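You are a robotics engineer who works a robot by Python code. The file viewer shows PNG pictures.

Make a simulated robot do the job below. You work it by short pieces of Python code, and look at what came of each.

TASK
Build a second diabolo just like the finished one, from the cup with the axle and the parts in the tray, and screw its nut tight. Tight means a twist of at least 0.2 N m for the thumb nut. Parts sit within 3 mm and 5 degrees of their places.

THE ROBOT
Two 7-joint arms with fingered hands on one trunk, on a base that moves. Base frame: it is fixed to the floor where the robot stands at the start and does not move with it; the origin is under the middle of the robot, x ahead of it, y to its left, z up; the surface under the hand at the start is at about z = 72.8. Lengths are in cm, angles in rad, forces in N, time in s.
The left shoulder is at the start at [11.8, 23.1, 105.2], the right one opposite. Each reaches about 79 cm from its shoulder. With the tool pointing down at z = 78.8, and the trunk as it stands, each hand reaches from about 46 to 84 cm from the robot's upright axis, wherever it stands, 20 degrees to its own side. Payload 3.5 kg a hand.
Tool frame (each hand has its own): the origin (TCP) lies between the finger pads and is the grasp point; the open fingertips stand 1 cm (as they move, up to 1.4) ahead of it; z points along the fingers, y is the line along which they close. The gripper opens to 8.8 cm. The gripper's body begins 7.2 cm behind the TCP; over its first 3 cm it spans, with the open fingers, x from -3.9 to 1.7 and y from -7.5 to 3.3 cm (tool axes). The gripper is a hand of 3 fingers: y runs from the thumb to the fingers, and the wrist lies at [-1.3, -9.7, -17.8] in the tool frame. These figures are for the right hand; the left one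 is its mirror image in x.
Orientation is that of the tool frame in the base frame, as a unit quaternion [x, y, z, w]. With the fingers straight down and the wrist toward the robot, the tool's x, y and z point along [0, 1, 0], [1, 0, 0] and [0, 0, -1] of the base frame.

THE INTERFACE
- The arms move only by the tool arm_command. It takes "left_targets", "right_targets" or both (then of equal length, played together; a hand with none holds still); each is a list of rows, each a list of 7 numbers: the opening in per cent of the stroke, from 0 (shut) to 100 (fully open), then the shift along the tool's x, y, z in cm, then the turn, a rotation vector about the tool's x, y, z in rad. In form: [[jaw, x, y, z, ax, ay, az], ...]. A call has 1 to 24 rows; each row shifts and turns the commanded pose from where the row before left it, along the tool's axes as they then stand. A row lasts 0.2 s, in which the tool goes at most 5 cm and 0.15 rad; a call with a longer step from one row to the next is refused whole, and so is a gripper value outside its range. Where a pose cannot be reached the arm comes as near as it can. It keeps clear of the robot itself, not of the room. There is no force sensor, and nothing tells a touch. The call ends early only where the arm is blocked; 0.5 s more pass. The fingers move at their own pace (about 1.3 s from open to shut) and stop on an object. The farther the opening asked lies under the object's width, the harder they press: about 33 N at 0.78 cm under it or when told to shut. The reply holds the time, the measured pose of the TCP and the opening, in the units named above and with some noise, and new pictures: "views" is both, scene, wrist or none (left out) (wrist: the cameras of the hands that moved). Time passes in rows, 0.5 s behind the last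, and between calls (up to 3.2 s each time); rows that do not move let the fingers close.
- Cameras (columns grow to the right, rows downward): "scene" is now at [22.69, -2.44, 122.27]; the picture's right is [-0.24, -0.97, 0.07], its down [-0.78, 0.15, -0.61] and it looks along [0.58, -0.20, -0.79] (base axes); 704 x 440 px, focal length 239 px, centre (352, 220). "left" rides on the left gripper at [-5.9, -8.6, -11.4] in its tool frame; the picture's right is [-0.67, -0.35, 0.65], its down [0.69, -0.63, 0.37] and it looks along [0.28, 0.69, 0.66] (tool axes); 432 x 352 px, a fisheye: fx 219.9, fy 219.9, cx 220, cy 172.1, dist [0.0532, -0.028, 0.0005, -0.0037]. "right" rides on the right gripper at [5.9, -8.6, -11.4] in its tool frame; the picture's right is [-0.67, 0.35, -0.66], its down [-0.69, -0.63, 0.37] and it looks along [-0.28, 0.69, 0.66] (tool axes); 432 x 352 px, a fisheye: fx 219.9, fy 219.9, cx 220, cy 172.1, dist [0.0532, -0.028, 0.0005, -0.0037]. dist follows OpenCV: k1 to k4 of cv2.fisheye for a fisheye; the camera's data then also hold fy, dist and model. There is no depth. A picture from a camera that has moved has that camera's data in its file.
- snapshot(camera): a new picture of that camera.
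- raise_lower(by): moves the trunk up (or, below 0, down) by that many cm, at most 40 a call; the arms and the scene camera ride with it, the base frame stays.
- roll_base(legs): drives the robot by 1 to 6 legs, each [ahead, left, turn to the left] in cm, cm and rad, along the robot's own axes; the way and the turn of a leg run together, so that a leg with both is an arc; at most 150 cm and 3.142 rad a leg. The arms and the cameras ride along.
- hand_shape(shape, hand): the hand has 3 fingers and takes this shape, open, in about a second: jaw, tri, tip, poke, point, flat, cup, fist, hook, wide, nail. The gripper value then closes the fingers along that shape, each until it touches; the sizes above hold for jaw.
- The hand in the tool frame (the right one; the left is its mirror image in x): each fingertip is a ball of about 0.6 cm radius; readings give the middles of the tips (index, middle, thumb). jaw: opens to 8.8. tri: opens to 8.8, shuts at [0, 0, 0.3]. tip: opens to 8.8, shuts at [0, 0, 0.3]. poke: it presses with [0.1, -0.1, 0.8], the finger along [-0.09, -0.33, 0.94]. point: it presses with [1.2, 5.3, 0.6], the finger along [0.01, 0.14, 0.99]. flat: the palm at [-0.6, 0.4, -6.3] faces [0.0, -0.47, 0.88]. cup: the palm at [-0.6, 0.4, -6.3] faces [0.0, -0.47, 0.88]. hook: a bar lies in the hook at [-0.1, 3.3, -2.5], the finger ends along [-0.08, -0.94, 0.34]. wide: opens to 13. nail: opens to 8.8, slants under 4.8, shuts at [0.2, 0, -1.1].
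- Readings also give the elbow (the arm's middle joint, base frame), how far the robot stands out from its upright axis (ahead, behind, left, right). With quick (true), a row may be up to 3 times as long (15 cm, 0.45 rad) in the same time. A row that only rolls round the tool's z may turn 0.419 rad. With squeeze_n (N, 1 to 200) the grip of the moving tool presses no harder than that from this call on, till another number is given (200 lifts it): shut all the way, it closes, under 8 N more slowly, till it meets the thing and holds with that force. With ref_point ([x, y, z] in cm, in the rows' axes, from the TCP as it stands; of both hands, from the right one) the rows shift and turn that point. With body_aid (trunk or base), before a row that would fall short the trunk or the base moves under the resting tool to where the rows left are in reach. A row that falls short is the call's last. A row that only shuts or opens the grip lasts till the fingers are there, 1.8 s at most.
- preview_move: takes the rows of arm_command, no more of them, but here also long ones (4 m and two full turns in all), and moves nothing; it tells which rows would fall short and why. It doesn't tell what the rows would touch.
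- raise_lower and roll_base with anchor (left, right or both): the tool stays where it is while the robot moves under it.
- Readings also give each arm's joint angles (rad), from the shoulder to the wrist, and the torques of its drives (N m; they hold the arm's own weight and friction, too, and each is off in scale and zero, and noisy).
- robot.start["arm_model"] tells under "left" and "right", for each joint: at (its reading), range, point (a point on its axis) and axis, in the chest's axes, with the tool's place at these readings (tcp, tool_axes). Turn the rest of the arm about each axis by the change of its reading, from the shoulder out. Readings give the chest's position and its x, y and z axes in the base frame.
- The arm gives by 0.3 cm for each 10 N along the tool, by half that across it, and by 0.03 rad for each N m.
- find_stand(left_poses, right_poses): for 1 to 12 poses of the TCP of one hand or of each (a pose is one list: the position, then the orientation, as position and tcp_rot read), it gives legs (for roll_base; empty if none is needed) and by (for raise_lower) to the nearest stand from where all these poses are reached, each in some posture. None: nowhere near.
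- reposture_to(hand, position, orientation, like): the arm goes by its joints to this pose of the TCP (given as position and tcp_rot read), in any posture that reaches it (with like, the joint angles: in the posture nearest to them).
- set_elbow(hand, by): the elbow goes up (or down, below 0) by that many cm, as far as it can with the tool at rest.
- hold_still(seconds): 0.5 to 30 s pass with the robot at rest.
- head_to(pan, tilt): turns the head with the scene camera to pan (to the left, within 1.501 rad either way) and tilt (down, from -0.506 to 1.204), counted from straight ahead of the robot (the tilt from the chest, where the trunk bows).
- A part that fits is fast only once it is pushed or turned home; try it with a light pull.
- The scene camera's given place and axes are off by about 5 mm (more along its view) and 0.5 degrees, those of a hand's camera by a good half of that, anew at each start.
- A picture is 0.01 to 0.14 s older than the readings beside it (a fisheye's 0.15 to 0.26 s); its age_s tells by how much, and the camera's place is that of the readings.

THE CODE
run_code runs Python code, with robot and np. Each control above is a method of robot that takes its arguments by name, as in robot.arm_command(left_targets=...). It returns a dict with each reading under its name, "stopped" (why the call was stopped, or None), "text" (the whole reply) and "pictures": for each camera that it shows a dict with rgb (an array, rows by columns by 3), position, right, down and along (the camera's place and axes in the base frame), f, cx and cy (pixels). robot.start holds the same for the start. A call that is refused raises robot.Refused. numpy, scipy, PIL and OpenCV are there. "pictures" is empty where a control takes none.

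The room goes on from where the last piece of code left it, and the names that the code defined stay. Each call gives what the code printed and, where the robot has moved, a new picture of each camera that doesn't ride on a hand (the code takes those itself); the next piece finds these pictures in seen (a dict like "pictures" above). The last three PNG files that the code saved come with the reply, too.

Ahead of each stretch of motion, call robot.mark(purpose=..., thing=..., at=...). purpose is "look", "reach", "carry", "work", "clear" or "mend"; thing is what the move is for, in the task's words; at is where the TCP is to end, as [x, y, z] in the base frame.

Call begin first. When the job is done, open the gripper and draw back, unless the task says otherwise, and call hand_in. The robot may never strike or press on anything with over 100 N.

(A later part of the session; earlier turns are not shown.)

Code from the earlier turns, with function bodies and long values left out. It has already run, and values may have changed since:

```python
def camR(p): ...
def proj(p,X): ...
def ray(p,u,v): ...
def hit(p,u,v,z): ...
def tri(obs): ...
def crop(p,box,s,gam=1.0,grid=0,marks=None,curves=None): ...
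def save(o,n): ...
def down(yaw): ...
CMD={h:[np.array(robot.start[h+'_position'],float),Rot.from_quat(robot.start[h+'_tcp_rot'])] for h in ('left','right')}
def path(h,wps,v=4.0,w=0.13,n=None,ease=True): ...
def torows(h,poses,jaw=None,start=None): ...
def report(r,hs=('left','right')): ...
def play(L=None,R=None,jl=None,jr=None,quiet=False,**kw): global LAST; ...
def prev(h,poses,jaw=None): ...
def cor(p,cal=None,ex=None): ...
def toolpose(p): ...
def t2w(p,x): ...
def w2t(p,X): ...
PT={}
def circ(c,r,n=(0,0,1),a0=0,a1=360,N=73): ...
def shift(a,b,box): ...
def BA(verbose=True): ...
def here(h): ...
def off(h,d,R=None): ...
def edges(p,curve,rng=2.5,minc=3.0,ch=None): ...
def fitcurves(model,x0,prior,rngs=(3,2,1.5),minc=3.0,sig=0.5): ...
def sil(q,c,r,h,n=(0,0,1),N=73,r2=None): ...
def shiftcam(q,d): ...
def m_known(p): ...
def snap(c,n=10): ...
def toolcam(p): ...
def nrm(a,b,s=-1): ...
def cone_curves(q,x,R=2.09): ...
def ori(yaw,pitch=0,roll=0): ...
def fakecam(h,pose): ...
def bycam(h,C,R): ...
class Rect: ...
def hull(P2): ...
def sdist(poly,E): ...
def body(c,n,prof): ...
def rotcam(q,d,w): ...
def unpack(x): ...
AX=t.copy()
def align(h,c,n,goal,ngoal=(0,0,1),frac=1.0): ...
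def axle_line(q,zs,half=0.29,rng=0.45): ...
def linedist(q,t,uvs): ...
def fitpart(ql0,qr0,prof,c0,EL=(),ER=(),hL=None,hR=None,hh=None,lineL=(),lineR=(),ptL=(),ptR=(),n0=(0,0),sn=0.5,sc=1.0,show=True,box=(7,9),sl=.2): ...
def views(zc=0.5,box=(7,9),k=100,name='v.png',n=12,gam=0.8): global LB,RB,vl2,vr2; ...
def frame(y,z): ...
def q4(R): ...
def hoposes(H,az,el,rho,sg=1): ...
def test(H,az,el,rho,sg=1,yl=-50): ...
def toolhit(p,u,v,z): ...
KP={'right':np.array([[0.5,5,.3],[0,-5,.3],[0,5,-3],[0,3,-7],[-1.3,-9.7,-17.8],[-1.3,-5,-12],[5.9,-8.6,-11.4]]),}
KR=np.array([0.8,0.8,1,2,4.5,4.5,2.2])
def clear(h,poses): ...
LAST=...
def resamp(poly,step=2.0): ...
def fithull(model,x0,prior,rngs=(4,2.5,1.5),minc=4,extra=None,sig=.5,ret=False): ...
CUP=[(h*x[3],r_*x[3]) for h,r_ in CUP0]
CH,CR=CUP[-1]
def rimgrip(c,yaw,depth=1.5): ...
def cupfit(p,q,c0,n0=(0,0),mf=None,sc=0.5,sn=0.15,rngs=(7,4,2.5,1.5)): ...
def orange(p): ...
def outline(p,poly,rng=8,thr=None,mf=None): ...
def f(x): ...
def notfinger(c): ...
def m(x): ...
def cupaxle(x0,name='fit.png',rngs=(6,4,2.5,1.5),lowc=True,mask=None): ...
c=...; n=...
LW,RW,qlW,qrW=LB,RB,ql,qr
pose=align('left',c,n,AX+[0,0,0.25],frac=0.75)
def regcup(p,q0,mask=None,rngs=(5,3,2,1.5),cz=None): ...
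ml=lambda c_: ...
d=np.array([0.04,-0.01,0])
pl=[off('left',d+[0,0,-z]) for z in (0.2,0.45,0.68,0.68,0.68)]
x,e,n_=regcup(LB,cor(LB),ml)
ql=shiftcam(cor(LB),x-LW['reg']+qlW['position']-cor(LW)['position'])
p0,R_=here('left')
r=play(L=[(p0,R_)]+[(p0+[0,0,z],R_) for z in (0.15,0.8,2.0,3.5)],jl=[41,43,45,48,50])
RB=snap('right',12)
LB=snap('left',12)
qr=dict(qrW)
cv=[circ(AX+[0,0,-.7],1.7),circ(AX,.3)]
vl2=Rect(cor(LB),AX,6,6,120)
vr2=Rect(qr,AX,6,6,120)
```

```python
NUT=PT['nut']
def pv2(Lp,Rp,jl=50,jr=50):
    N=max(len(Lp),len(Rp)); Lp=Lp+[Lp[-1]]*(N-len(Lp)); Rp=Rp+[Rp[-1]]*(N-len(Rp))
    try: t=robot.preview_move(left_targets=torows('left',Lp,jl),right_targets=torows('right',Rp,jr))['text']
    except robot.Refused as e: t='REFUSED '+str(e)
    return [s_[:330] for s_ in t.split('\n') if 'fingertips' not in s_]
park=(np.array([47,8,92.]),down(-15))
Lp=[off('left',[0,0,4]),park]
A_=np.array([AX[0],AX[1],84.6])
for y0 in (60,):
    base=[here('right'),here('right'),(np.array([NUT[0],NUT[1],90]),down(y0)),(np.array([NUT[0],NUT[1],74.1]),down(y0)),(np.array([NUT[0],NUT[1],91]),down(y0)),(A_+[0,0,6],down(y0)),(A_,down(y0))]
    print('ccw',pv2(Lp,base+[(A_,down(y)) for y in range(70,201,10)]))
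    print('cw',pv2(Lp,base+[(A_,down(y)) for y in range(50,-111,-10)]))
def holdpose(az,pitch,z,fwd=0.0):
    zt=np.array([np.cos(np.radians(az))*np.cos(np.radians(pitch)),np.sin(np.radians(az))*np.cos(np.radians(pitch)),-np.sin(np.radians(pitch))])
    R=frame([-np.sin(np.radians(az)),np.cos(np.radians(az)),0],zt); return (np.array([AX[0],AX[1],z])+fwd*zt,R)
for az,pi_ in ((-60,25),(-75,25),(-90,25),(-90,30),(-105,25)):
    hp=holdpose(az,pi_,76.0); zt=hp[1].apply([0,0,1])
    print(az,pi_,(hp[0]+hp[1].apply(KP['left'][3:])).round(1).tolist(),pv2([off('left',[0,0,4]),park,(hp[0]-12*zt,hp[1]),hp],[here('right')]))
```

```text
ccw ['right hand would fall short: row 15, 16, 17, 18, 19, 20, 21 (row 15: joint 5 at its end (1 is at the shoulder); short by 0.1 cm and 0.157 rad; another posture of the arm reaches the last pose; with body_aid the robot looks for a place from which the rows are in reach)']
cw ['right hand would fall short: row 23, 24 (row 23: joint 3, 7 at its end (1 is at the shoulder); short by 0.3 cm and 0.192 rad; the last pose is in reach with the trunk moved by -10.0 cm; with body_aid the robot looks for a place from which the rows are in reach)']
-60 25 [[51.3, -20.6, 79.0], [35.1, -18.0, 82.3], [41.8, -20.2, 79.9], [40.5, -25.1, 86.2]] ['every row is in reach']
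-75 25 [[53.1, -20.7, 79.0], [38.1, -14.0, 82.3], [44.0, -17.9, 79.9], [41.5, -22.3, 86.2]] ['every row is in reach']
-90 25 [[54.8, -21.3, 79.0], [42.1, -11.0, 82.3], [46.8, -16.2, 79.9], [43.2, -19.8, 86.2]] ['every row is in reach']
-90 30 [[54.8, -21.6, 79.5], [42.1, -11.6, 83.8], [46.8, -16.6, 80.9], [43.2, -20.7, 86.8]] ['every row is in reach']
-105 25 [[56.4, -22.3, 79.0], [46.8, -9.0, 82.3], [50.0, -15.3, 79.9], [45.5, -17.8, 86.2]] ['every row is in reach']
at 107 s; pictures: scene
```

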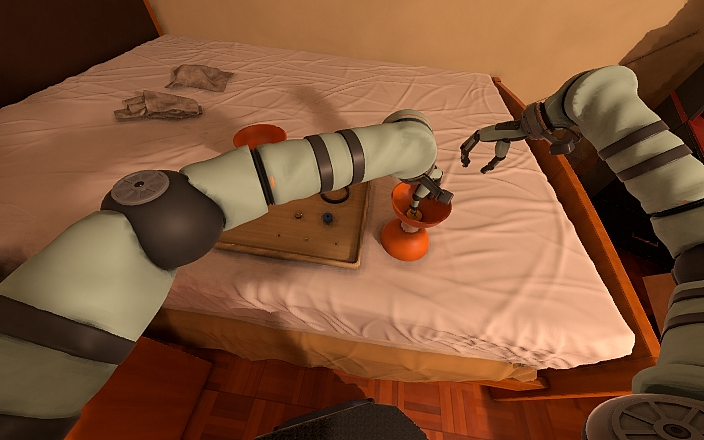

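```python
p0,R_=here('left'); YN=60
pl=path('left',[(p0+[0,0.3,3.5],R_),(p0+[-1,5,5],down(-50)),(np.array([47,3,92.]),down(-20))],v=3.8)
hov=np.array([NUT[0],NUT[1],78.0])
pr=[here('right')]*4+path('right',[((62,-28,91.5),down(50)),((62,-14,87),down(57)),(hov,down(YN))],v=3.8)
N=len(pr)+2; pl2=pl+[pl[-1]]*(N-len(pl)); pr2=pr+[pr[-1]]*2
dm=[np.min(np.linalg.norm((a_[0]+a_[1].apply(KP['left']))[:,None]-(b_[0]+b_[1].apply(KP['right']))[None],axis=-1)-KR[:,None]-KR[None]) for a_,b_ in zip(pl2,pr2)]
print(len(pl),len(pr),np.round(dm,0),pv2(pl2,pr2))
print(min((np.hypot(np.maximum(np.hypot(*(X[:,:2]-AX[:2]).T)-6.4,0),np.maximum(X[:,2]-87.3,0))-KR).min() for X in [t_+T_.apply(KP['right']) for t_,T_ in pr]))
if min(dm)>3:
    robot.mark(purpose='reach',thing='thumb nut',at=[NUT[0],NUT[1],74.1])
    r=play(L=pl2,R=pr2,jl=50,jr=[30]*4+list(np.linspace(30,52,len(pr)-4)))
    RB=snap('right',12); q=cor(RB)
    save(crop(RB,(100,130,300,300),5,0.7,20,curves=[proj(q,circ(NUT,1.3)),proj(q,circ(NUT-[0,0,1.33],1.3))],marks=proj(q,t2w(RB,RB['tips']))),'r.png')
```

```text
11 16 [ 7.  8. 12. 15. 17. 18. 19. 20. 20. 20. 18. 16. 14. 12. 12. 12. 12. 12.] ['every row is in reach']
2.17294609078432
left pos [46.79  3.29 92.09] err [-0.21  0.29  0.09] rot err [-0.001  0.002  0.001] gap 4.41 q [2.082, 1.0, -1.48, 2.25, 1.604, -1.471, 1.916]
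right pos [61.09 -8.84 78.25] err [-0.23  0.19  0.25] rot err [-0.001 -0.002 -0.005] gap 4.51 q [1.155, 0.703, -0.639, 1.531, 1.614, -1.426, 0.155]
t 111.0 stopped None
at 111 s; pictures: scene, r.png
```

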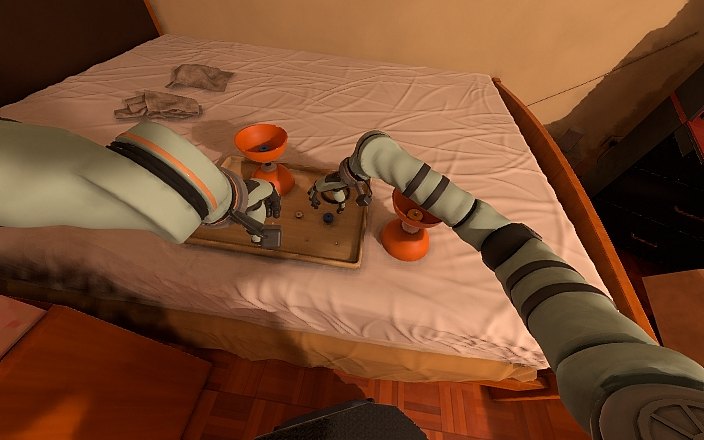

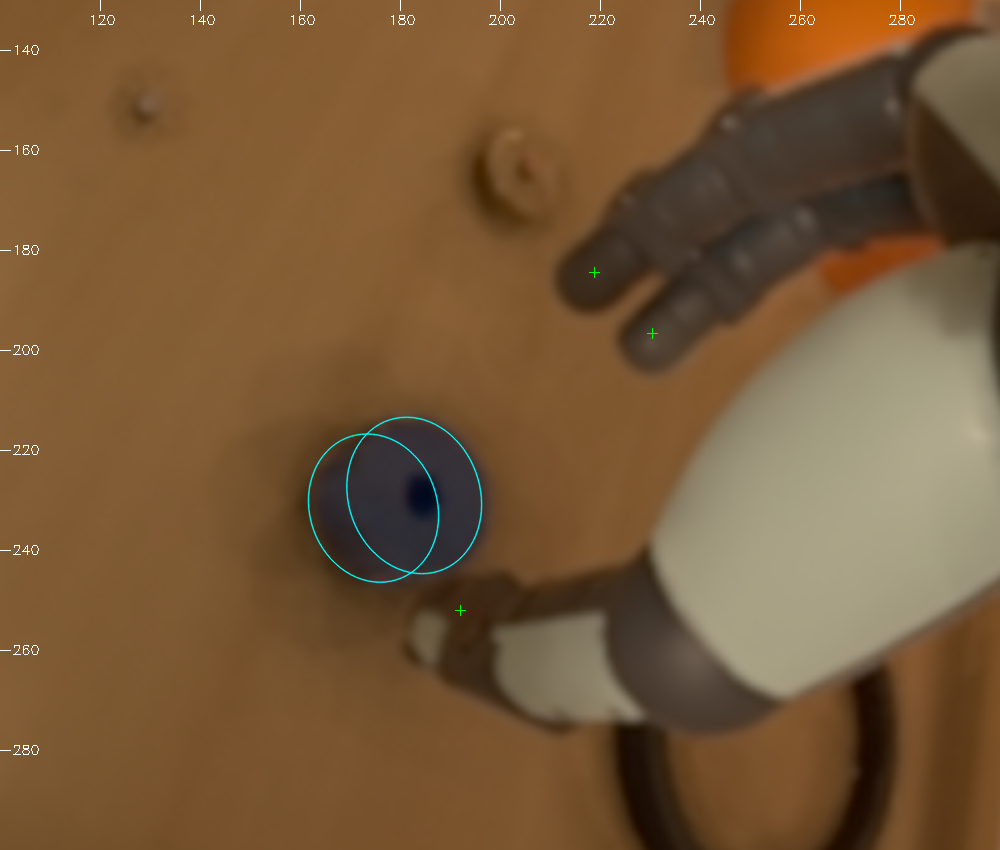

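```python
el=np.array(LAST['right_elbow']); print('elbow',el)
def forearm_gap(pose,el):
    w=pose[0]+pose[1].apply([-1.3,-9.7,-17.8]); X=w+np.outer(np.linspace(0,1,30),el-w)
    return np.hypot(np.maximum(np.hypot(*(X[:,:2]-AX[:2]).T)-6.4,0),np.maximum(X[:,2]-87.3,0)).min()
for y in (60,40,25): print(y,forearm_gap((np.array([NUT[0],NUT[1],74.1]),down(y)),el-[0,0,3]).round(1))
LB=snap('left',10)
qt=toolcam(RB)
def m(x): return [(RB,hull(proj(qt,body(x,(0,0,-1),[(0,1.3),(-1.33,1.3)]))),lambda c:c[:,1]<243)]
x,C,E=fithull(m,[-0.2,0,3.8],[.3,.3,.08]); print(x.round(2)); NT=x
save(crop(LB,(0,0,432,352),3,0.7,20),'l.png')
```

```text
elbow [ 35.62 -36.54  90.17]
60 2.0
40 2.2
25 2.6
n [39] med 0.24
[-0.29  0.03  3.76]
at 111 s; pictures: l.png
```

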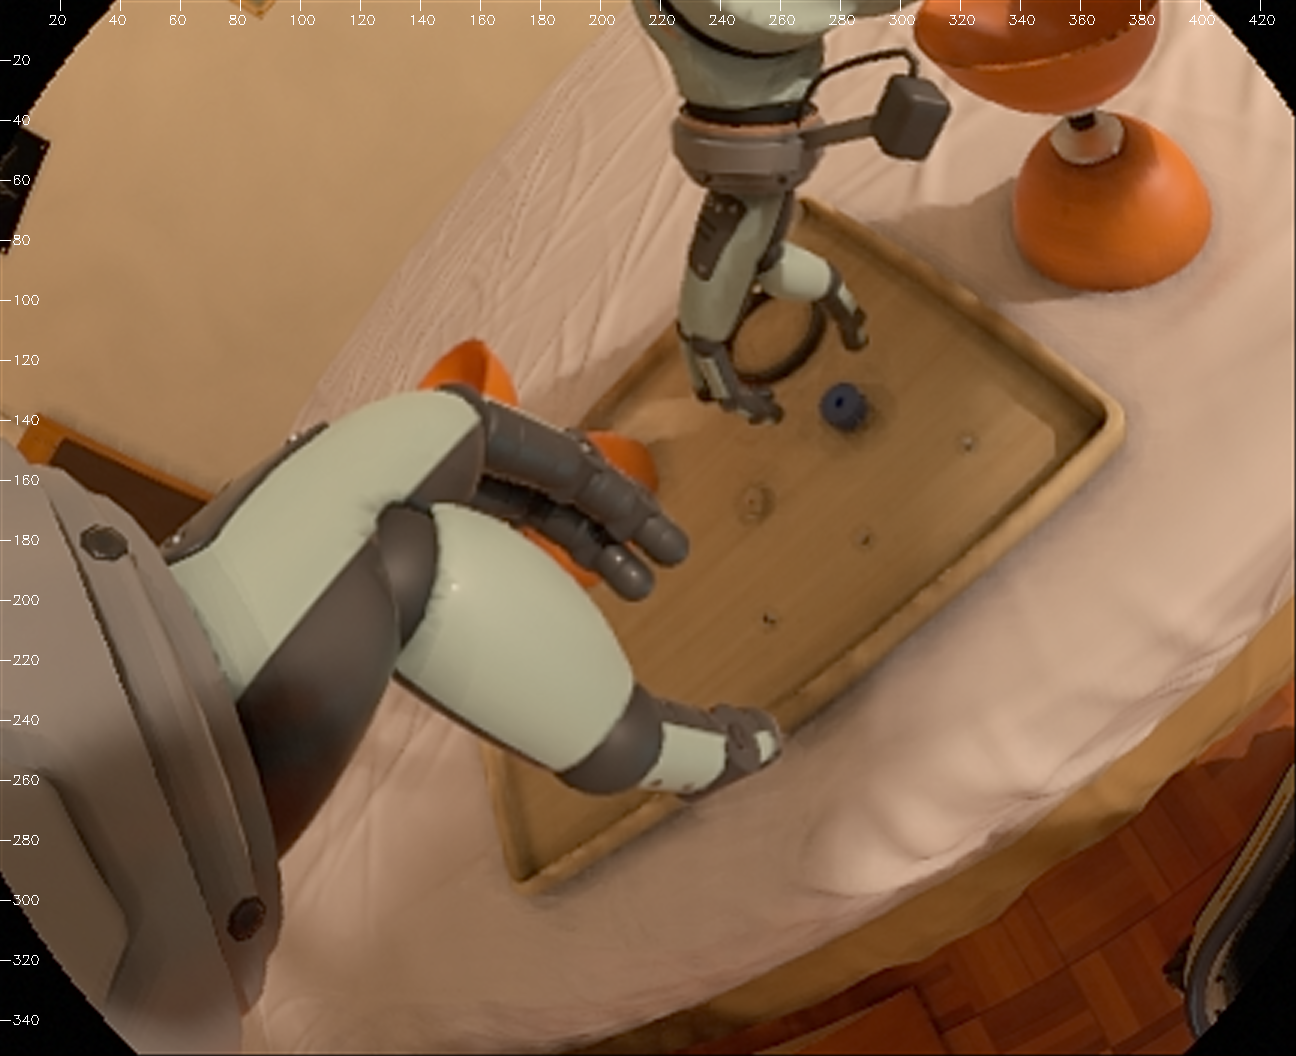

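```python
robot.mark(purpose='reach',thing='thumb nut',at=[NUT[0],NUT[1],74.1])
r=robot.set_elbow(hand='right',by=15); LAST=r; report(r,['right']); el=np.array(r['right_elbow']); print(el)
for y in (60,40,25): print(y,forearm_gap((np.array([NUT[0],NUT[1],74.1]),down(y)),el-[0,0,3]).round(1))
```

```text
right pos [61.08 -8.84 78.17] err [-0.24  0.19  0.17] rot err [ 0.001 -0.002  0.006] gap 4.52 q [1.735, 0.969, -1.606, 1.545, 1.965, -0.684, -0.033]
t 112.5 stopped None
[ 38.61 -37.59 105.91]
60 6.1
40 6.4
25 7.2
at 113 s; pictures: scene
```

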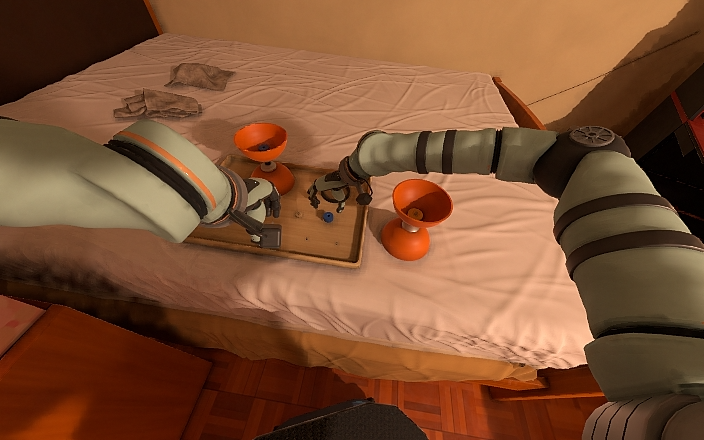

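```python
nw=CMD['right'][0]+down(60).apply([NT[0],NT[1],0]); YN=35
tg=nw-down(YN).apply([-0.13,0,0]); tg[2]=73.95; print(tg)
pr=path('right',[((tg[0],tg[1],76),down(40)),(tg,down(YN))],v=1.3,w=0.11)
r=play(R=pr+[pr[-1]]*2,jr=np.linspace(52,46,len(pr))); print(r['right_fingertips'],r['right_elbow'])
RB=snap('right',12); LB=snap('left',12); qt=toolcam(RB)
def m(x): return [(RB,hull(proj(qt,body(x,(0,0,-1),[(0,1.3),(-1.33,1.3)]))),lambda c:c[:,1]<232)]
x,C,E=fithull(m,[-0.13,0,-0.33],[.3,.3,.08]); print(x.round(2)); NT=x
save(crop(RB,(165,165,260,275),8,0.6,10,curves=[m(x)[0][1]],marks=proj(qt,RB['tips'])),'r.png')
save(Rect(cor(LB),NUT,10,10,80).img(marks=t2w(RB,RB['tips'])),'l.png')
```

```text
[61.51221095 -9.05153737 73.95      ]
right pos [61.32 -9.   74.25] err [-0.19  0.05  0.3 ] rot err [ 0.005  0.004 -0.   ] gap 4.06 q [1.782, 0.915, -1.787, 1.641, 1.25, -0.621, 1.021]
t 114.3 stopped None
[[0.49, 2.63, 0.28], [-0.93, 2.56, 0.34], [-0.02, -2.76, 0.26]] [38.94, -36.13, 105.93]
n [45] med 0.23
[-0.18 -0.02 -0.28]
at 114 s; pictures: scene, r.png, l.png
```

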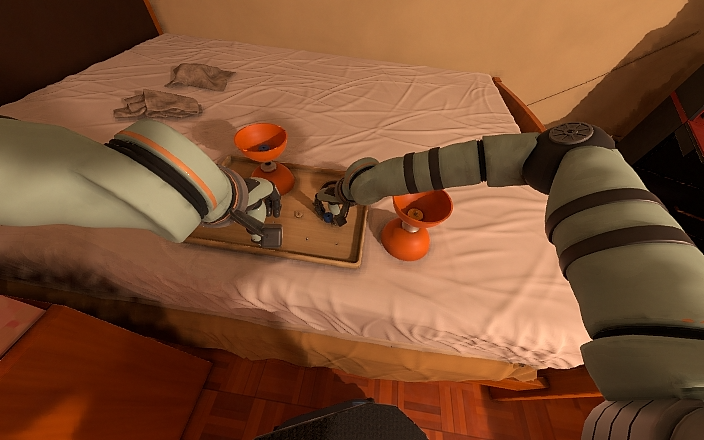

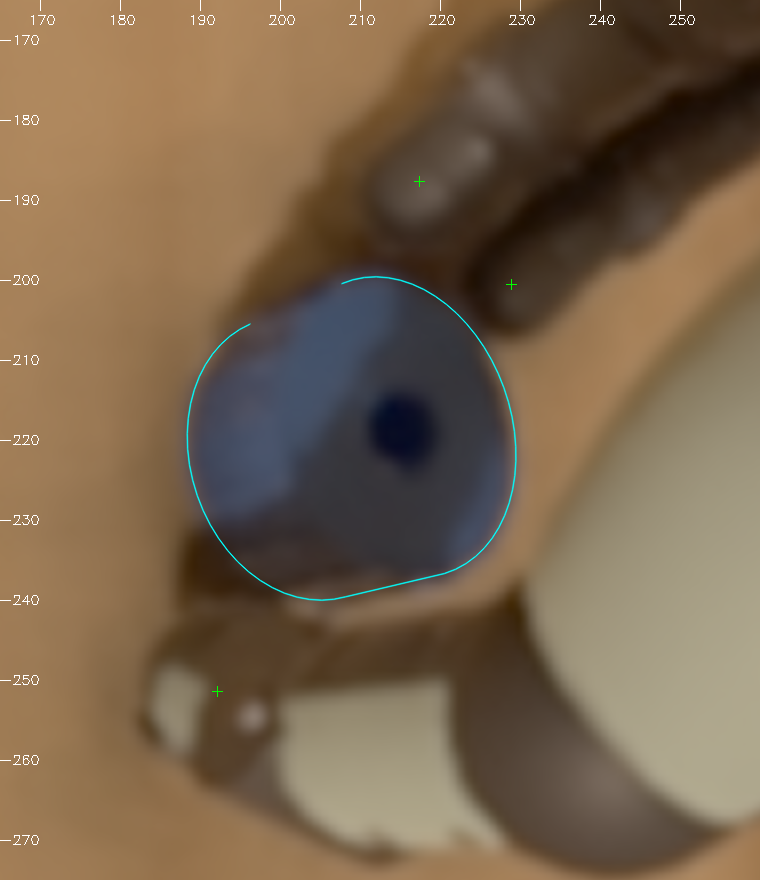

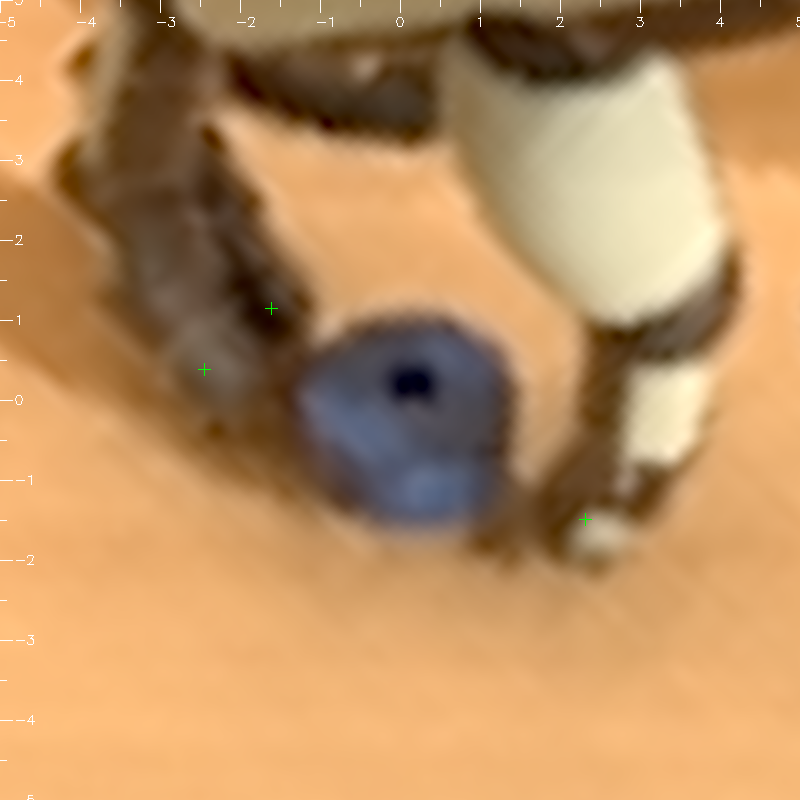

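```python
p=off('right',down(YN).apply([-0.04,0,0])+[0,0,-0.08])
r=play(R=[p,p],jr=[38,0],squeeze_n=15); print(r['right_fingertips'])
robot.mark(purpose='carry',thing='thumb nut',at=(p[0]+[0,0,3]).tolist())
if 1.4<r['right_finger_gap']<2.9:
    r=play(R=[off('right',[0,0,z]) for z in (0.5,1.5,3.0)],jr=0); print(r['right_fingertips'])
RB=snap('right',12); LB=snap('left',12)
x,C,E=fithull(m,[-0.13,0,-0.35],[.3,.3,.08]); print(x.round(2)); NT=x
save(crop(RB,(165,165,260,275),8,0.6,10,curves=[m(x)[0][1]],marks=proj(qt,RB['tips'])),'r.png')
save(Rect(cor(LB),NUT+[0,0,1],10,10,80).img(),'l.png')
```

```text
right pos [61.38 -9.08 74.2 ] err [-0.16  0.    0.33] rot err [ 0.005  0.004 -0.   ] gap 1.88 q [1.78, 0.915, -1.787, 1.639, 1.25, -0.62, 1.018]
t 116.1 stopped None
[[0.47, 1.4, 0.22], [-0.9, 1.27, 0.33], [-0.01, -1.77, 0.19]]
right pos [61.33 -9.12 76.96] err [-0.21 -0.04  0.09] rot err [ 0.005  0.004 -0.   ] gap 1.68 q [1.84, 0.949, -1.784, 1.676, 1.337, -0.653, 0.984]
t 118.0 stopped None
[[0.48, 1.45, 0.34], [-0.99, 1.31, 0.24], [0.05, -1.85, 0.36]]
n [43] med 0.27
[-0.13  0.04 -0.32]
at 118 s; pictures: scene, r.png, l.png
```

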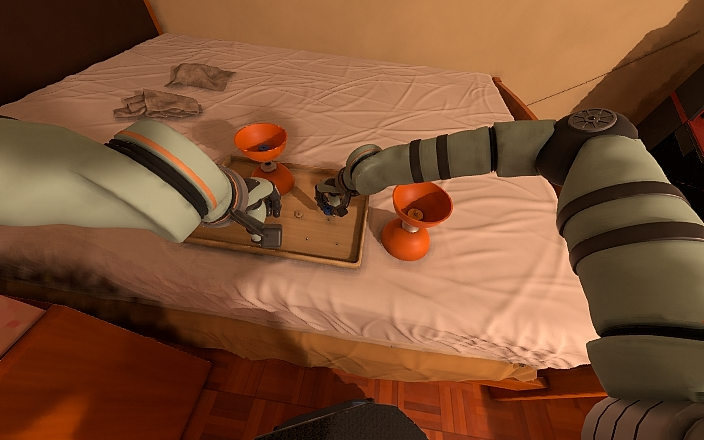

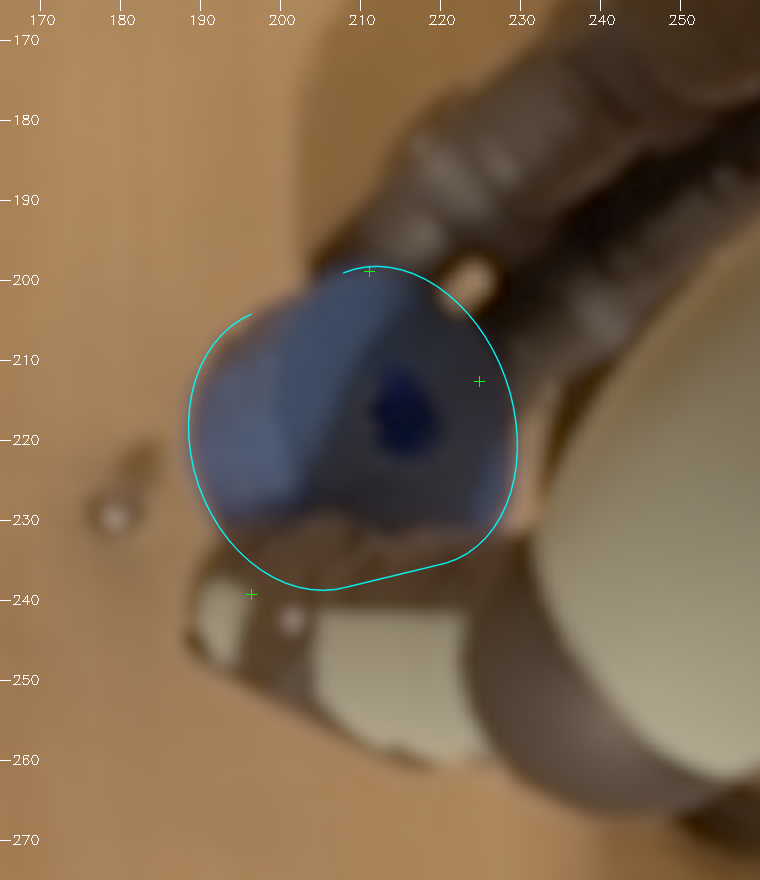

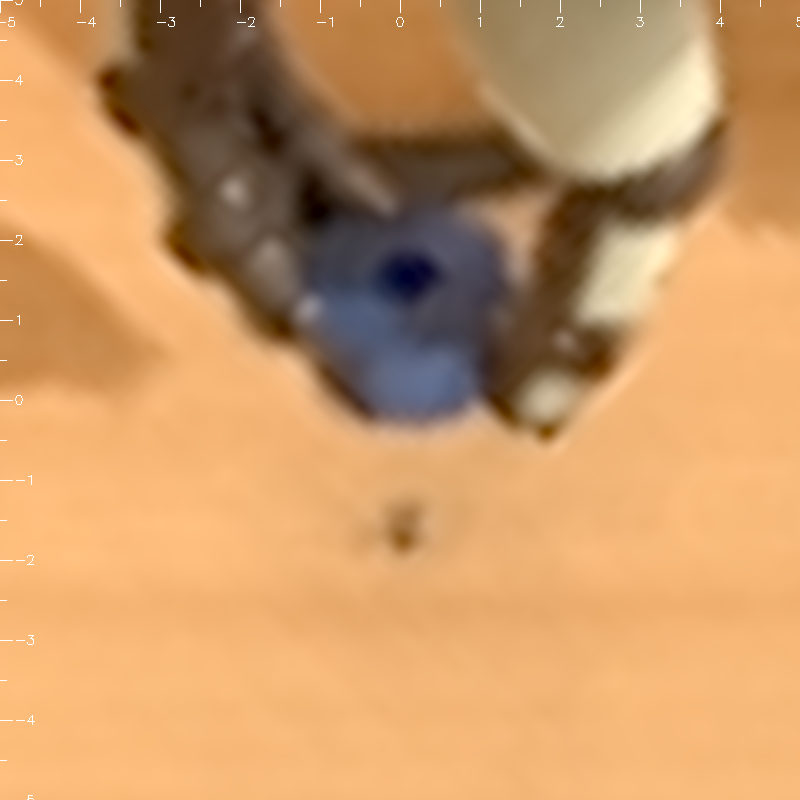

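```python
p0,R_=here('right'); Y0=90
tR=np.array([AX[0]+0.1,AX[1]-0.0,86.2])-down(Y0).apply([-0.13,0,0])
pr=path('right',[(p0+[-0.3,-1,8],down(42)),((57,-19,91),down(66)),(tR+[0.7,1.2,4.3],down(86)),(tR,down(Y0))],v=3.3,w=0.13)
R=ori(-5,0); C=[AX[0]+16.5*np.cos(np.radians(150)),AX[1]+16.5*np.sin(np.radians(150)),101]; OBSL=bycam('left',C,R)
pl=path('left',[OBSL],v=2.8); pl=[here('left')]*(len(pr)-len(pl))+pl
dm=[np.min(np.linalg.norm((a_[0]+a_[1].apply(KP['left']))[:,None]-(b_[0]+b_[1].apply(KP['right']))[None],axis=-1)-KR[:,None]-KR[None]) for a_,b_ in zip(pl,pr)]
pv=pv2(pl,pr,30,0)
print(len(pr),OBSL[0],np.round(dm,0),pv,proj(fakecam('left',OBSL),AX)); print([(round(float(np.hypot(*(t_[:2]-AX[:2]))),1),round(float(t_[2]),1)) for t_,_ in pr])
if min(dm)>2 and pv[0].startswith('every'):
    robot.mark(purpose='carry',thing='thumb nut',at=tR.tolist())
    r=play(L=pl+[pl[-1]]*2,R=pr,jl=np.linspace(50,35,len(pl)),jr=0); print(r['right_fingertips'],r['right_elbow'],r['left_elbow'])
    views(1,(7,8),120,gam=0.7)
```

```text
12 [ 46.61760318 -14.25692704  89.6       ] [ 7.  8.  9. 11. 12. 11. 10.  9.  9.  8.  7.  6.] ['every row is in reach'] [[330.41437348  95.62447475]]
[(20.9, 78.8), (20.5, 82.0), (20.0, 84.6), (18.7, 86.8), (16.2, 88.8), (13.1, 90.4), (10.1, 91.0), (6.8, 90.9), (3.5, 90.8), (1.3, 90.5), (0.2, 87.9), (0.0, 86.2)]
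left pos [ 46.49 -14.18  89.56] err [-0.13  0.08 -0.04] rot err [0.    0.    0.001] gap 3.12 q [2.258, 0.332, -1.571, 1.705, 1.761, -1.639, 2.342]
right pos [ 51.63 -27.59  86.3 ] err [-0.17  0.04  0.1 ] rot err [ 0.002 -0.002  0.002] gap 1.59 q [1.63, 1.518, -1.422, 1.709, 2.714, -1.286, -0.887]
t 121.7 stopped None
[[0.51, 1.4, 0.28], [-1.02, 1.16, 0.36], [-0.02, -1.74, 0.26]] [26.84, -49.05, 109.45] [39.02, 15.46, 115.88]
at 122 s; pictures: scene, l.png, r.png
```

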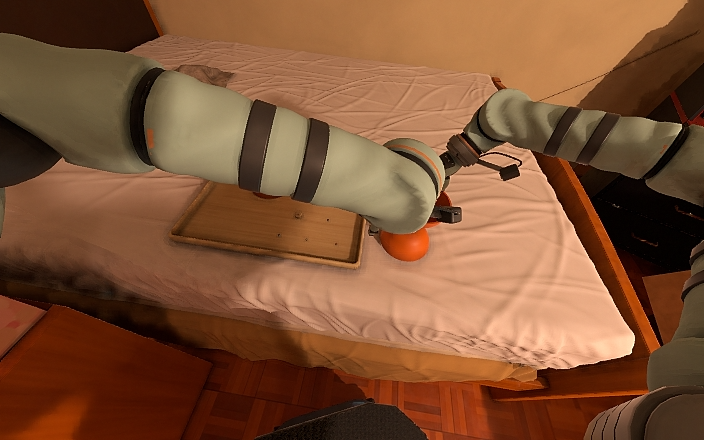

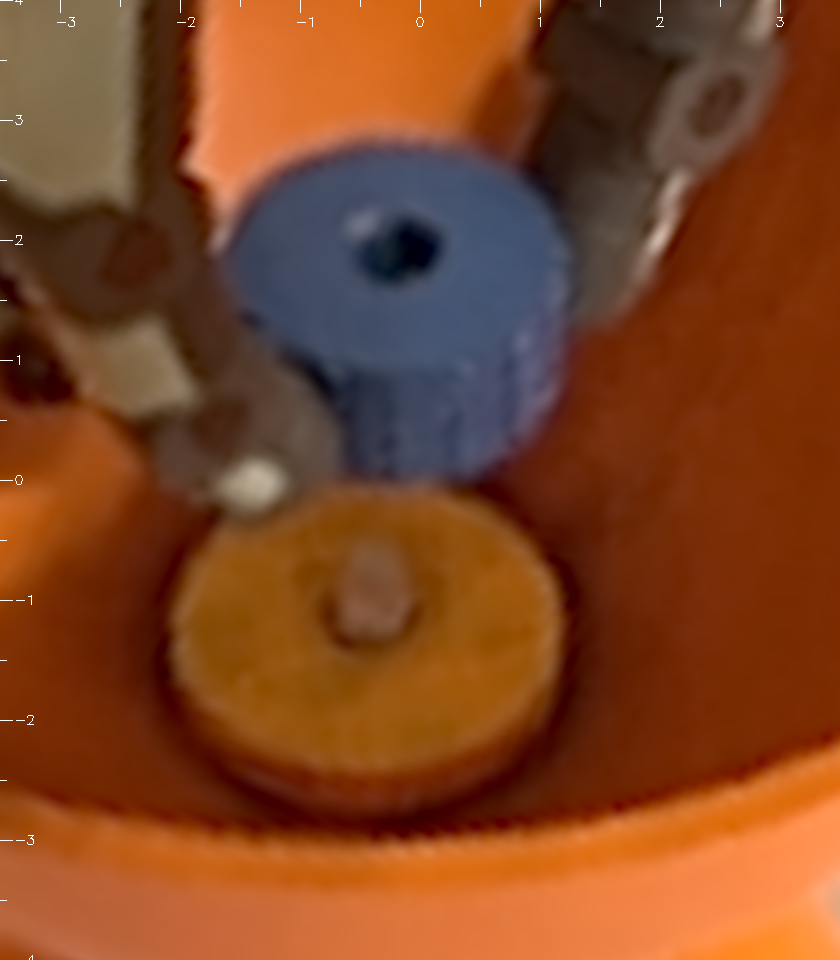

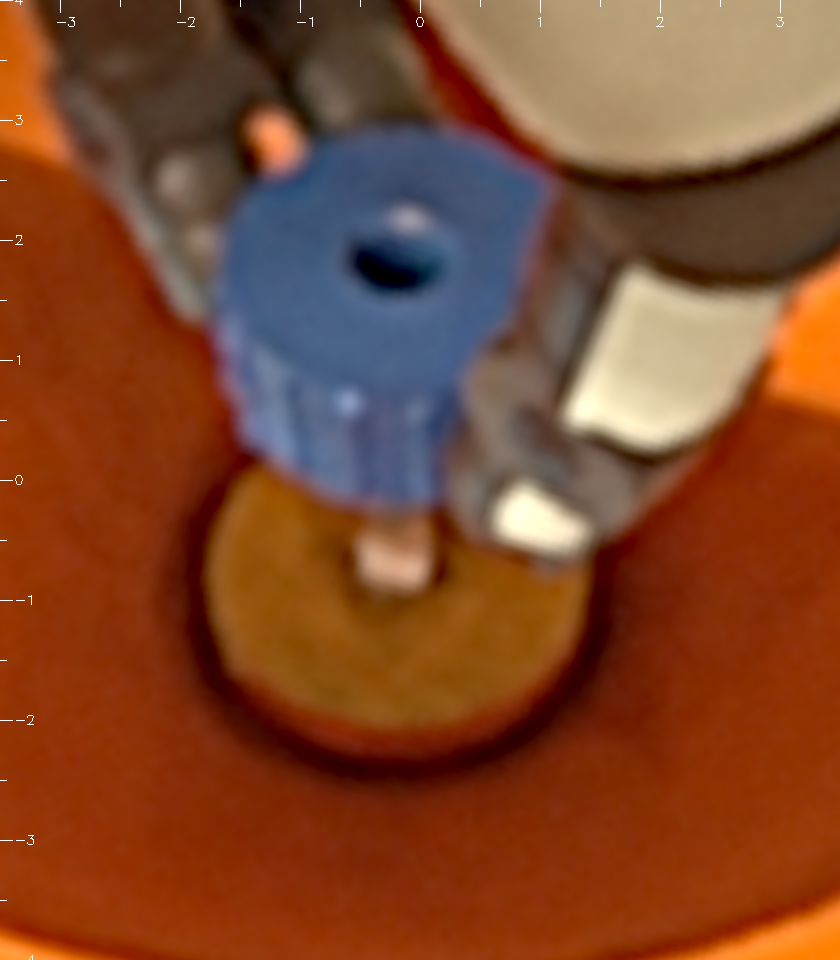

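```python
NUTP=[(0,0.7),(0.37,1.3),(1.7,1.3)]
EL=[vl2.px(*a) for a in [(228,262),(255,195),(310,155),(390,136),(470,150),(535,190),(568,250),(572,330),(560,400),(520,452),(460,480),(400,484),(350,478)]]
ER=[vr2.px(*a) for a in [(218,280),(235,205),(330,133),(400,124),(470,130),(222,370),(245,440),(290,480),(350,505),(410,510)]]
c,n,ql,qr=fitpart(vl2.q,vr2.q,NUTP,AX+[0,0,1.8],EL,ER,vl2.px(396,246),vr2.px(402,250),lineL=[vl2.px(372,570),vl2.px(371,600)],lineR=[vr2.px(395,530),vr2.px(395,570)],ptL=[(AX,vl2.px(373,560)),(AX-[0,0,.68],vl2.px(371,614))],ptR=[(AX-[0,0,.68],vr2.px(395,562))],sn=.1,box=(7,8),sl=.3)
for nm,p,mk in (('L',LB,None),('R',RB,None)):
    print(nm,regcup(p,cor(p),mk))
tl=toolpose(RB); print('nut bottom in tool',tl[1].inv().apply(c-tl[0]-(qr['position']-cor(RB)['position'])),'tool',tl[0]+(qr['position']-cor(RB)['position']))
```

```text
c-AX [-0.135 -0.226  1.874] +- [0.05  0.057 0.067] n [ 0.025 -0.006  1.   ] +- [0.031 0.035] tilt 1.5 cams [-0.2  -0.37 -0.01  0.13 -0.19 -0.39] rms 0.61
L (array([-0.14523353, -0.34312683,  0.00431064]), 0.28474640196091416, 161)
R (array([ 0.05346502, -0.30093738, -0.12788145]), 0.22555597939664931, 136)
nut bottom in tool [ 0.0836854  -0.25492761  0.97512428] tool [ 51.7726805  -27.60478048  85.97405078]
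at 122 s; pictures: fit.png
```

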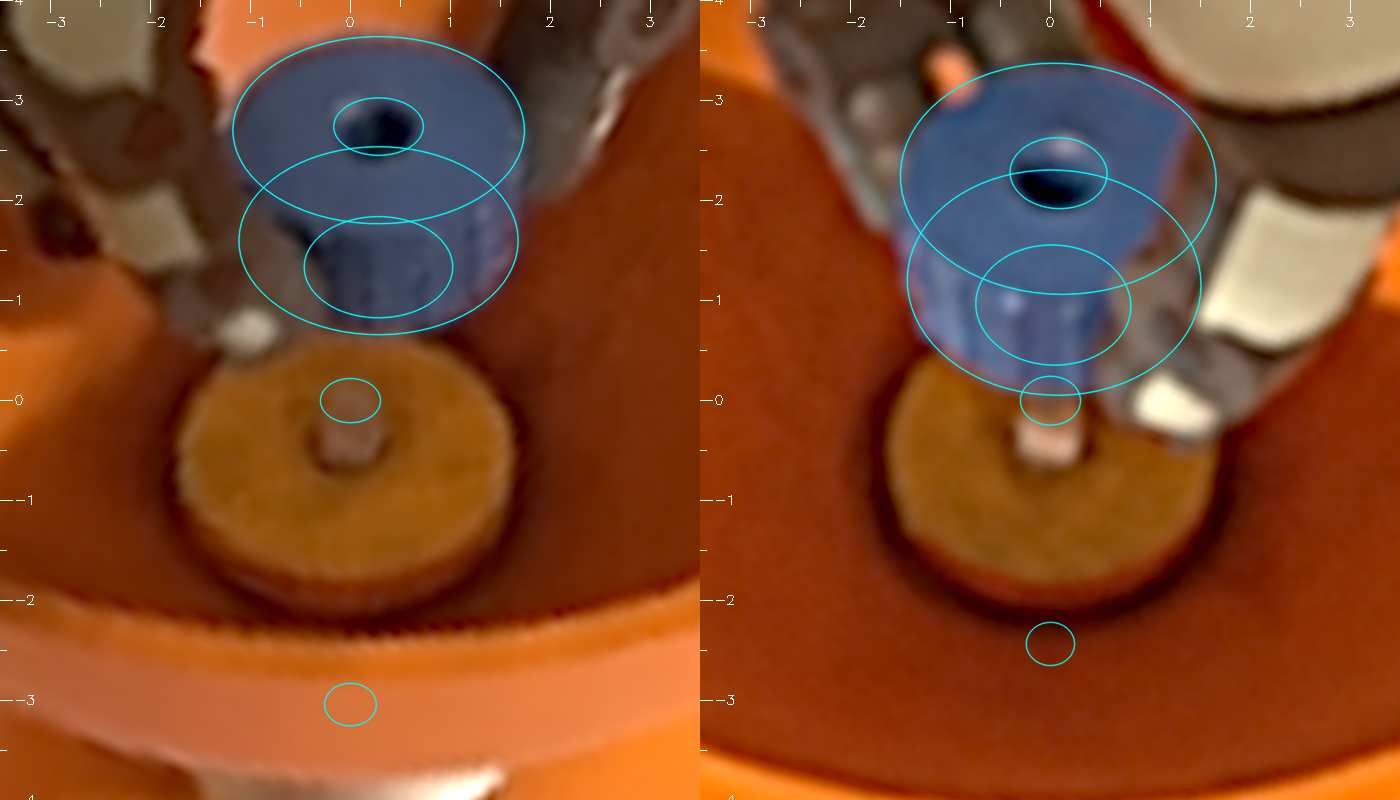

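```python
LN,RN,qlN,qrN=LB,RB,ql,qr
LN['reg']=regcup(LN,cor(LN))[0]; RN['reg']=regcup(RN,cor(RN))[0]
pose=align('right',c,n,AX+[0,0,0.3],frac=0.5)
pr=path('right',[pose],v=0.8,w=0.04)
r=play(R=pr+[pr[-1]]*2,jr=0); print(r['right_fingertips'])
def nutlook(h0,show=True,fit=True):
    global LB,RB,vl2,vr2
    LB=snap('left',12); RB=snap('right',12)
    xl=regcup(LB,shiftcam(cor(LB),LN['reg']))[0]; xr=regcup(RB,shiftcam(cor(RB),RN['reg']))[0]
    ql=shiftcam(cor(LB),xl+qlN['position']-cor(LN)['position']); qr=shiftcam(cor(RB),xr+qrN['position']-cor(RN)['position'])
    def blue(p): 
        im=p['rgb']; return (im[...,2]-im[...,0])/(im.sum(-1)+15)
    cv=[circ(AX+[0,0,h0+1.7],1.3),circ(AX+[0,0,h0+1.7],.4),circ(AX+[0,0,h0+.37],1.3),circ(AX-[0,0,.68],1.7)]
    vl2=Rect(ql,AX,6,6,120); vr2=Rect(qr,AX,6,6,120); print(xl.round(2),xr.round(2))
    save(np.hstack([vl2.img(curves=cv),vr2.img(curves=cv,sharp=1.5)]),'fit.png')
nutlook(0.3)
```

```text
right pos [ 51.65 -27.3   84.78] err [-0.27  0.1   0.15] rot err [0.003 0.005 0.002] gap 1.6 q [1.597, 1.506, -1.421, 1.714, 2.683, -1.241, -0.915]
t 122.8 stopped None
[[0.58, 1.31, 0.29], [-0.91, 1.27, 0.29], [-0.1, -1.84, 0.34]]
[-0.34  0.32  0.06] [0.07 0.14 0.03]
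at 123 s; pictures: scene, fit.png
```

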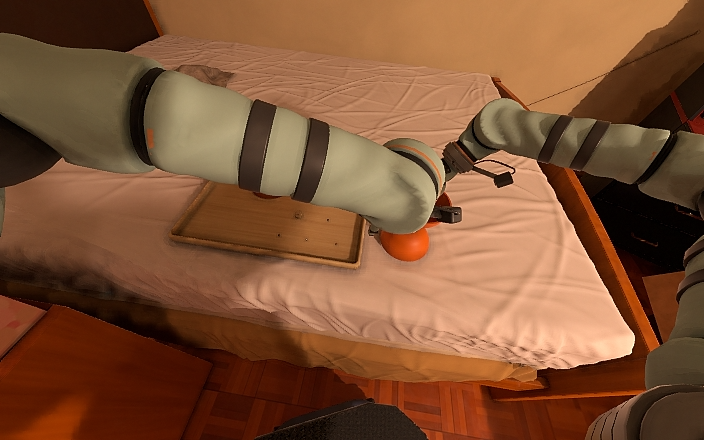

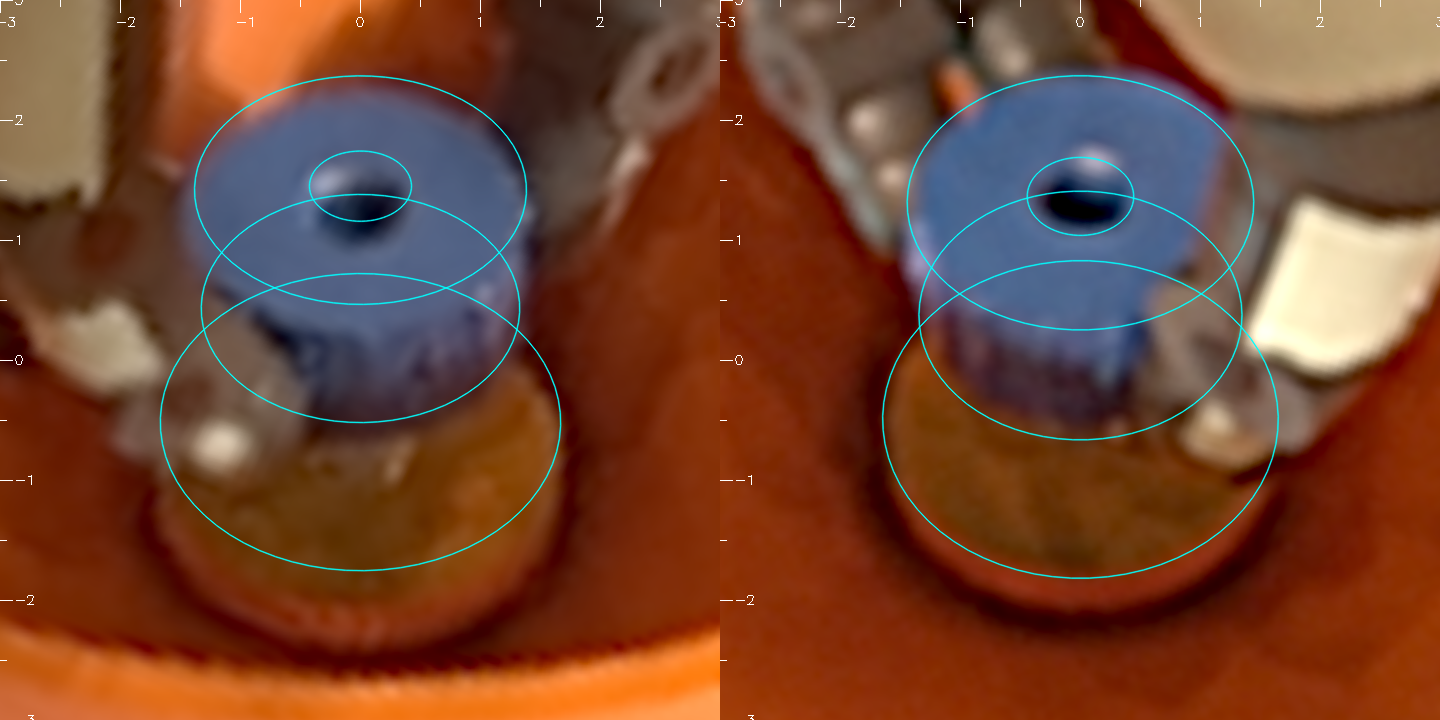

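```python
def nuttop(p,q,h0,quiet=False,rngs=(3,2,1.5)):
    """top centre of the nut from its blue outline in one view, at the height guess h0 (top over the tip)"""
    pp=dict(p); im=p['rgb']; pp['rgb']=(255*(im[...,2]/(im[...,0]+im[...,2]+10)))[...,None]
    v=Rect(q,AX+[0,0,h0])
    def m(x):
        c=AX+[0,0,h0+x[1]]+v.r*x[0]; return [(pp,hull(proj(q,body(c,(0,0,1),[(0,1.3),(-1.33,1.3)]))),None)]
    x,C,E=fithull(m,[0,0],[.3,.4],rngs=rngs,minc=8); return x[0],h0+x[1]
def lstat(p): q=dict(qlN); q['rgb']=p['rgb']; return q
print('before',nuttop(LB,lstat(LB),2.0))
robot.mark(purpose='work',thing='thumb nut',at=(CMD['right'][0]-[0,0,0.7]).tolist())
z0=CMD['right'][0][2]
pr=[off('right',[0.02,0.0,-z]) for z in (0.25,0.45,0.65,0.65,0.65)]
r=play(R=pr,jr=0); print(r['right_fingertips'],r['right_joint torques'])
LB=snap('left',12); RB=snap('right',12); print(shift(LN,LB,(365,60,420,150)))
a_,h_=nuttop(LB,lstat(LB),1.45); print('after',a_,h_)
cv=[circ(AX+[0,0,h_],1.3),circ(AX+[0,0,h_-1.33],1.3),circ(AX-[0,0,.68],1.7)]
save(np.hstack([Rect(lstat(LB),AX,6,6,120).img(curves=cv),Rect(shiftcam(cor(RB),qrN['position']-cor(RN)['position']),AX,6,6,120).img(sharp=1.5)]),'fit.png')
```

```text
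n [37] med 0.34
before (np.float64(0.08516368080625418), np.float64(2.2250282899561826))
right pos [ 51.8  -27.35  84.18] err [-0.14  0.05  0.2 ] rot err [0.005 0.005 0.002] gap 1.68 q [1.583, 1.497, -1.421, 1.709, 2.676, -1.23, -0.925]
t 123.9 stopped None
[[0.58, 1.31, 0.29], [-0.89, 1.15, 0.23], [0.05, -1.78, 0.17]] [10.06, 4.11, 5.58, -1.42, 0.03, 0.16, 0.02]
[-1.4534478 -1.2540009]
n [38] med 0.25
after 0.07876092055385 1.8167086742851142
at 124 s; pictures: scene, fit.png
```

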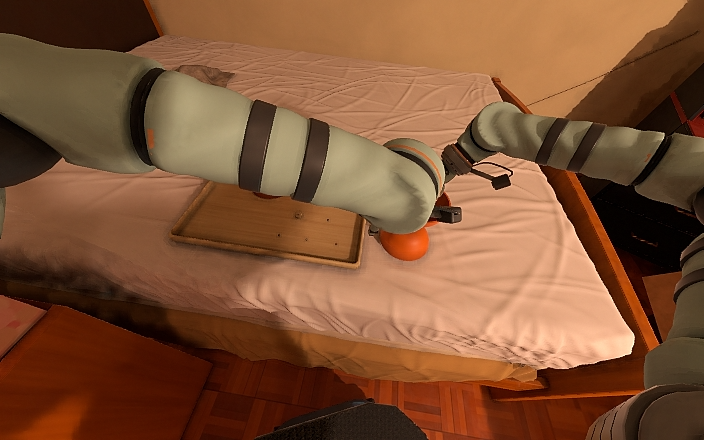

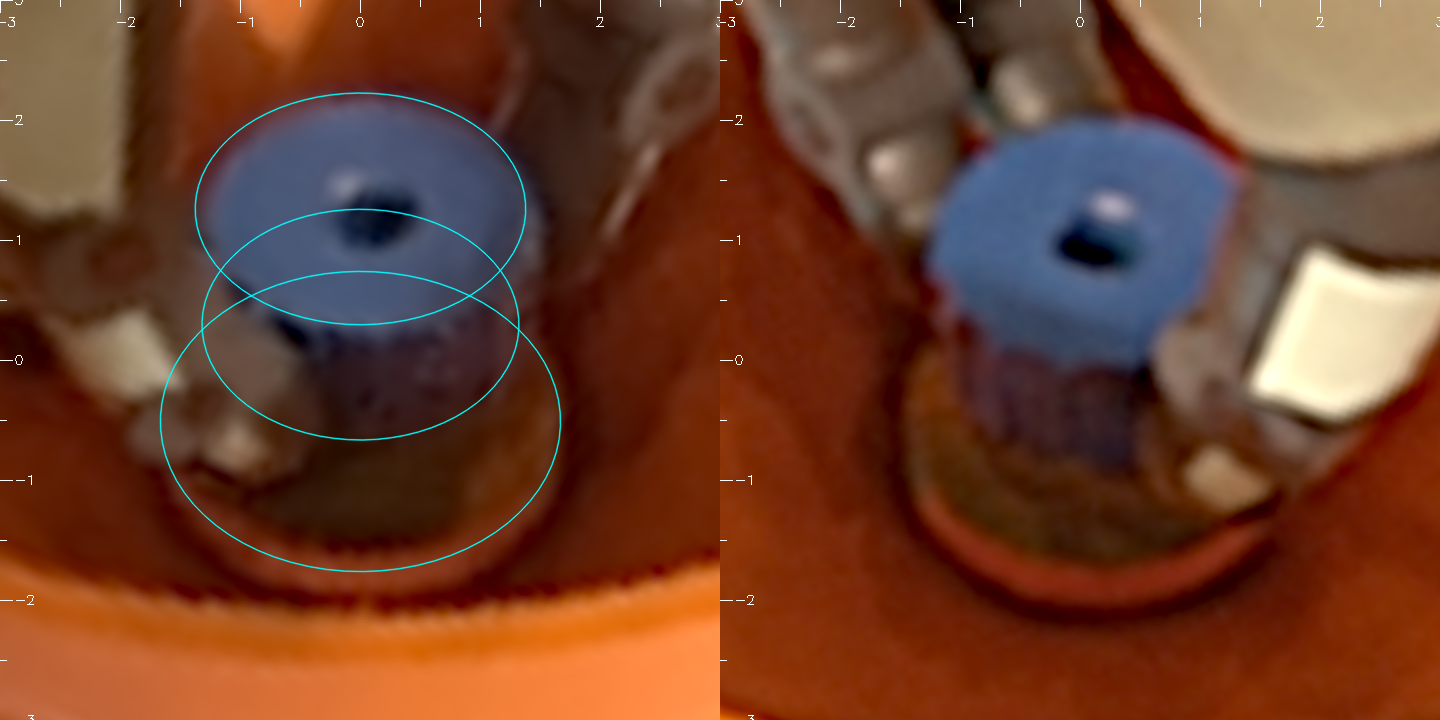

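```python
def regcup2(p,q0,x0=(0,0,0),rngs=(4,2.5,1.5),mf=None):
    top=[AX[0],AX[1],AX[2]-1.66]
    def m(x): return [(p,hull(proj(shiftcam(q0,x),body(top,(0,0,1),CUP))),mf)]
    x,C,E=fithull(m,x0,[.3]*3,rngs=rngs,minc=6); return x,m(x)[0][1],E[0]
ims=[]
for p,x0 in ((LN,LN['reg']),(LB,LN['reg']),(RN,RN['reg']),(RB,RN['reg'])):
    x,poly,E=regcup2(p,cor(p),x0); p['reg2']=x; print(x.round(3))
    c_=poly.mean(0); ims.append(crop(p,(c_[0]-100,c_[1]-100,c_[0]+100,c_[1]+100),3.5,0.7,0,curves=[np.vstack([poly,poly[:1]])])[:695,:695])
save(np.hstack([ims[1],ims[3]]),'g.png')
ql=shiftcam(cor(LB),LB['reg2']); qr=shiftcam(cor(RB),RB['reg2'])
cv=[circ(AX+[0,0,1.5],1.3),circ(AX+[0,0,1.5],.4),circ(AX-[0,0,.68],1.7)]
vl2=Rect(ql,AX,5,6,140); vr2=Rect(qr,AX,5,6,140)
save(np.hstack([vl2.img(curves=cv,gam=0.6),vr2.img(curves=cv,sharp=1.5,gam=0.6)]),'fit.png')
```

```text
n [168] med 0.19
[-0.158 -0.337 -0.   ]
n [141] med 0.14
[-0.3   -0.243 -0.076]
n [192] med 0.13
[ 0.056 -0.294 -0.137]
n [241] med 0.12
[-0.23  -0.301 -0.077]
at 124 s; pictures: g.png, fit.png
```

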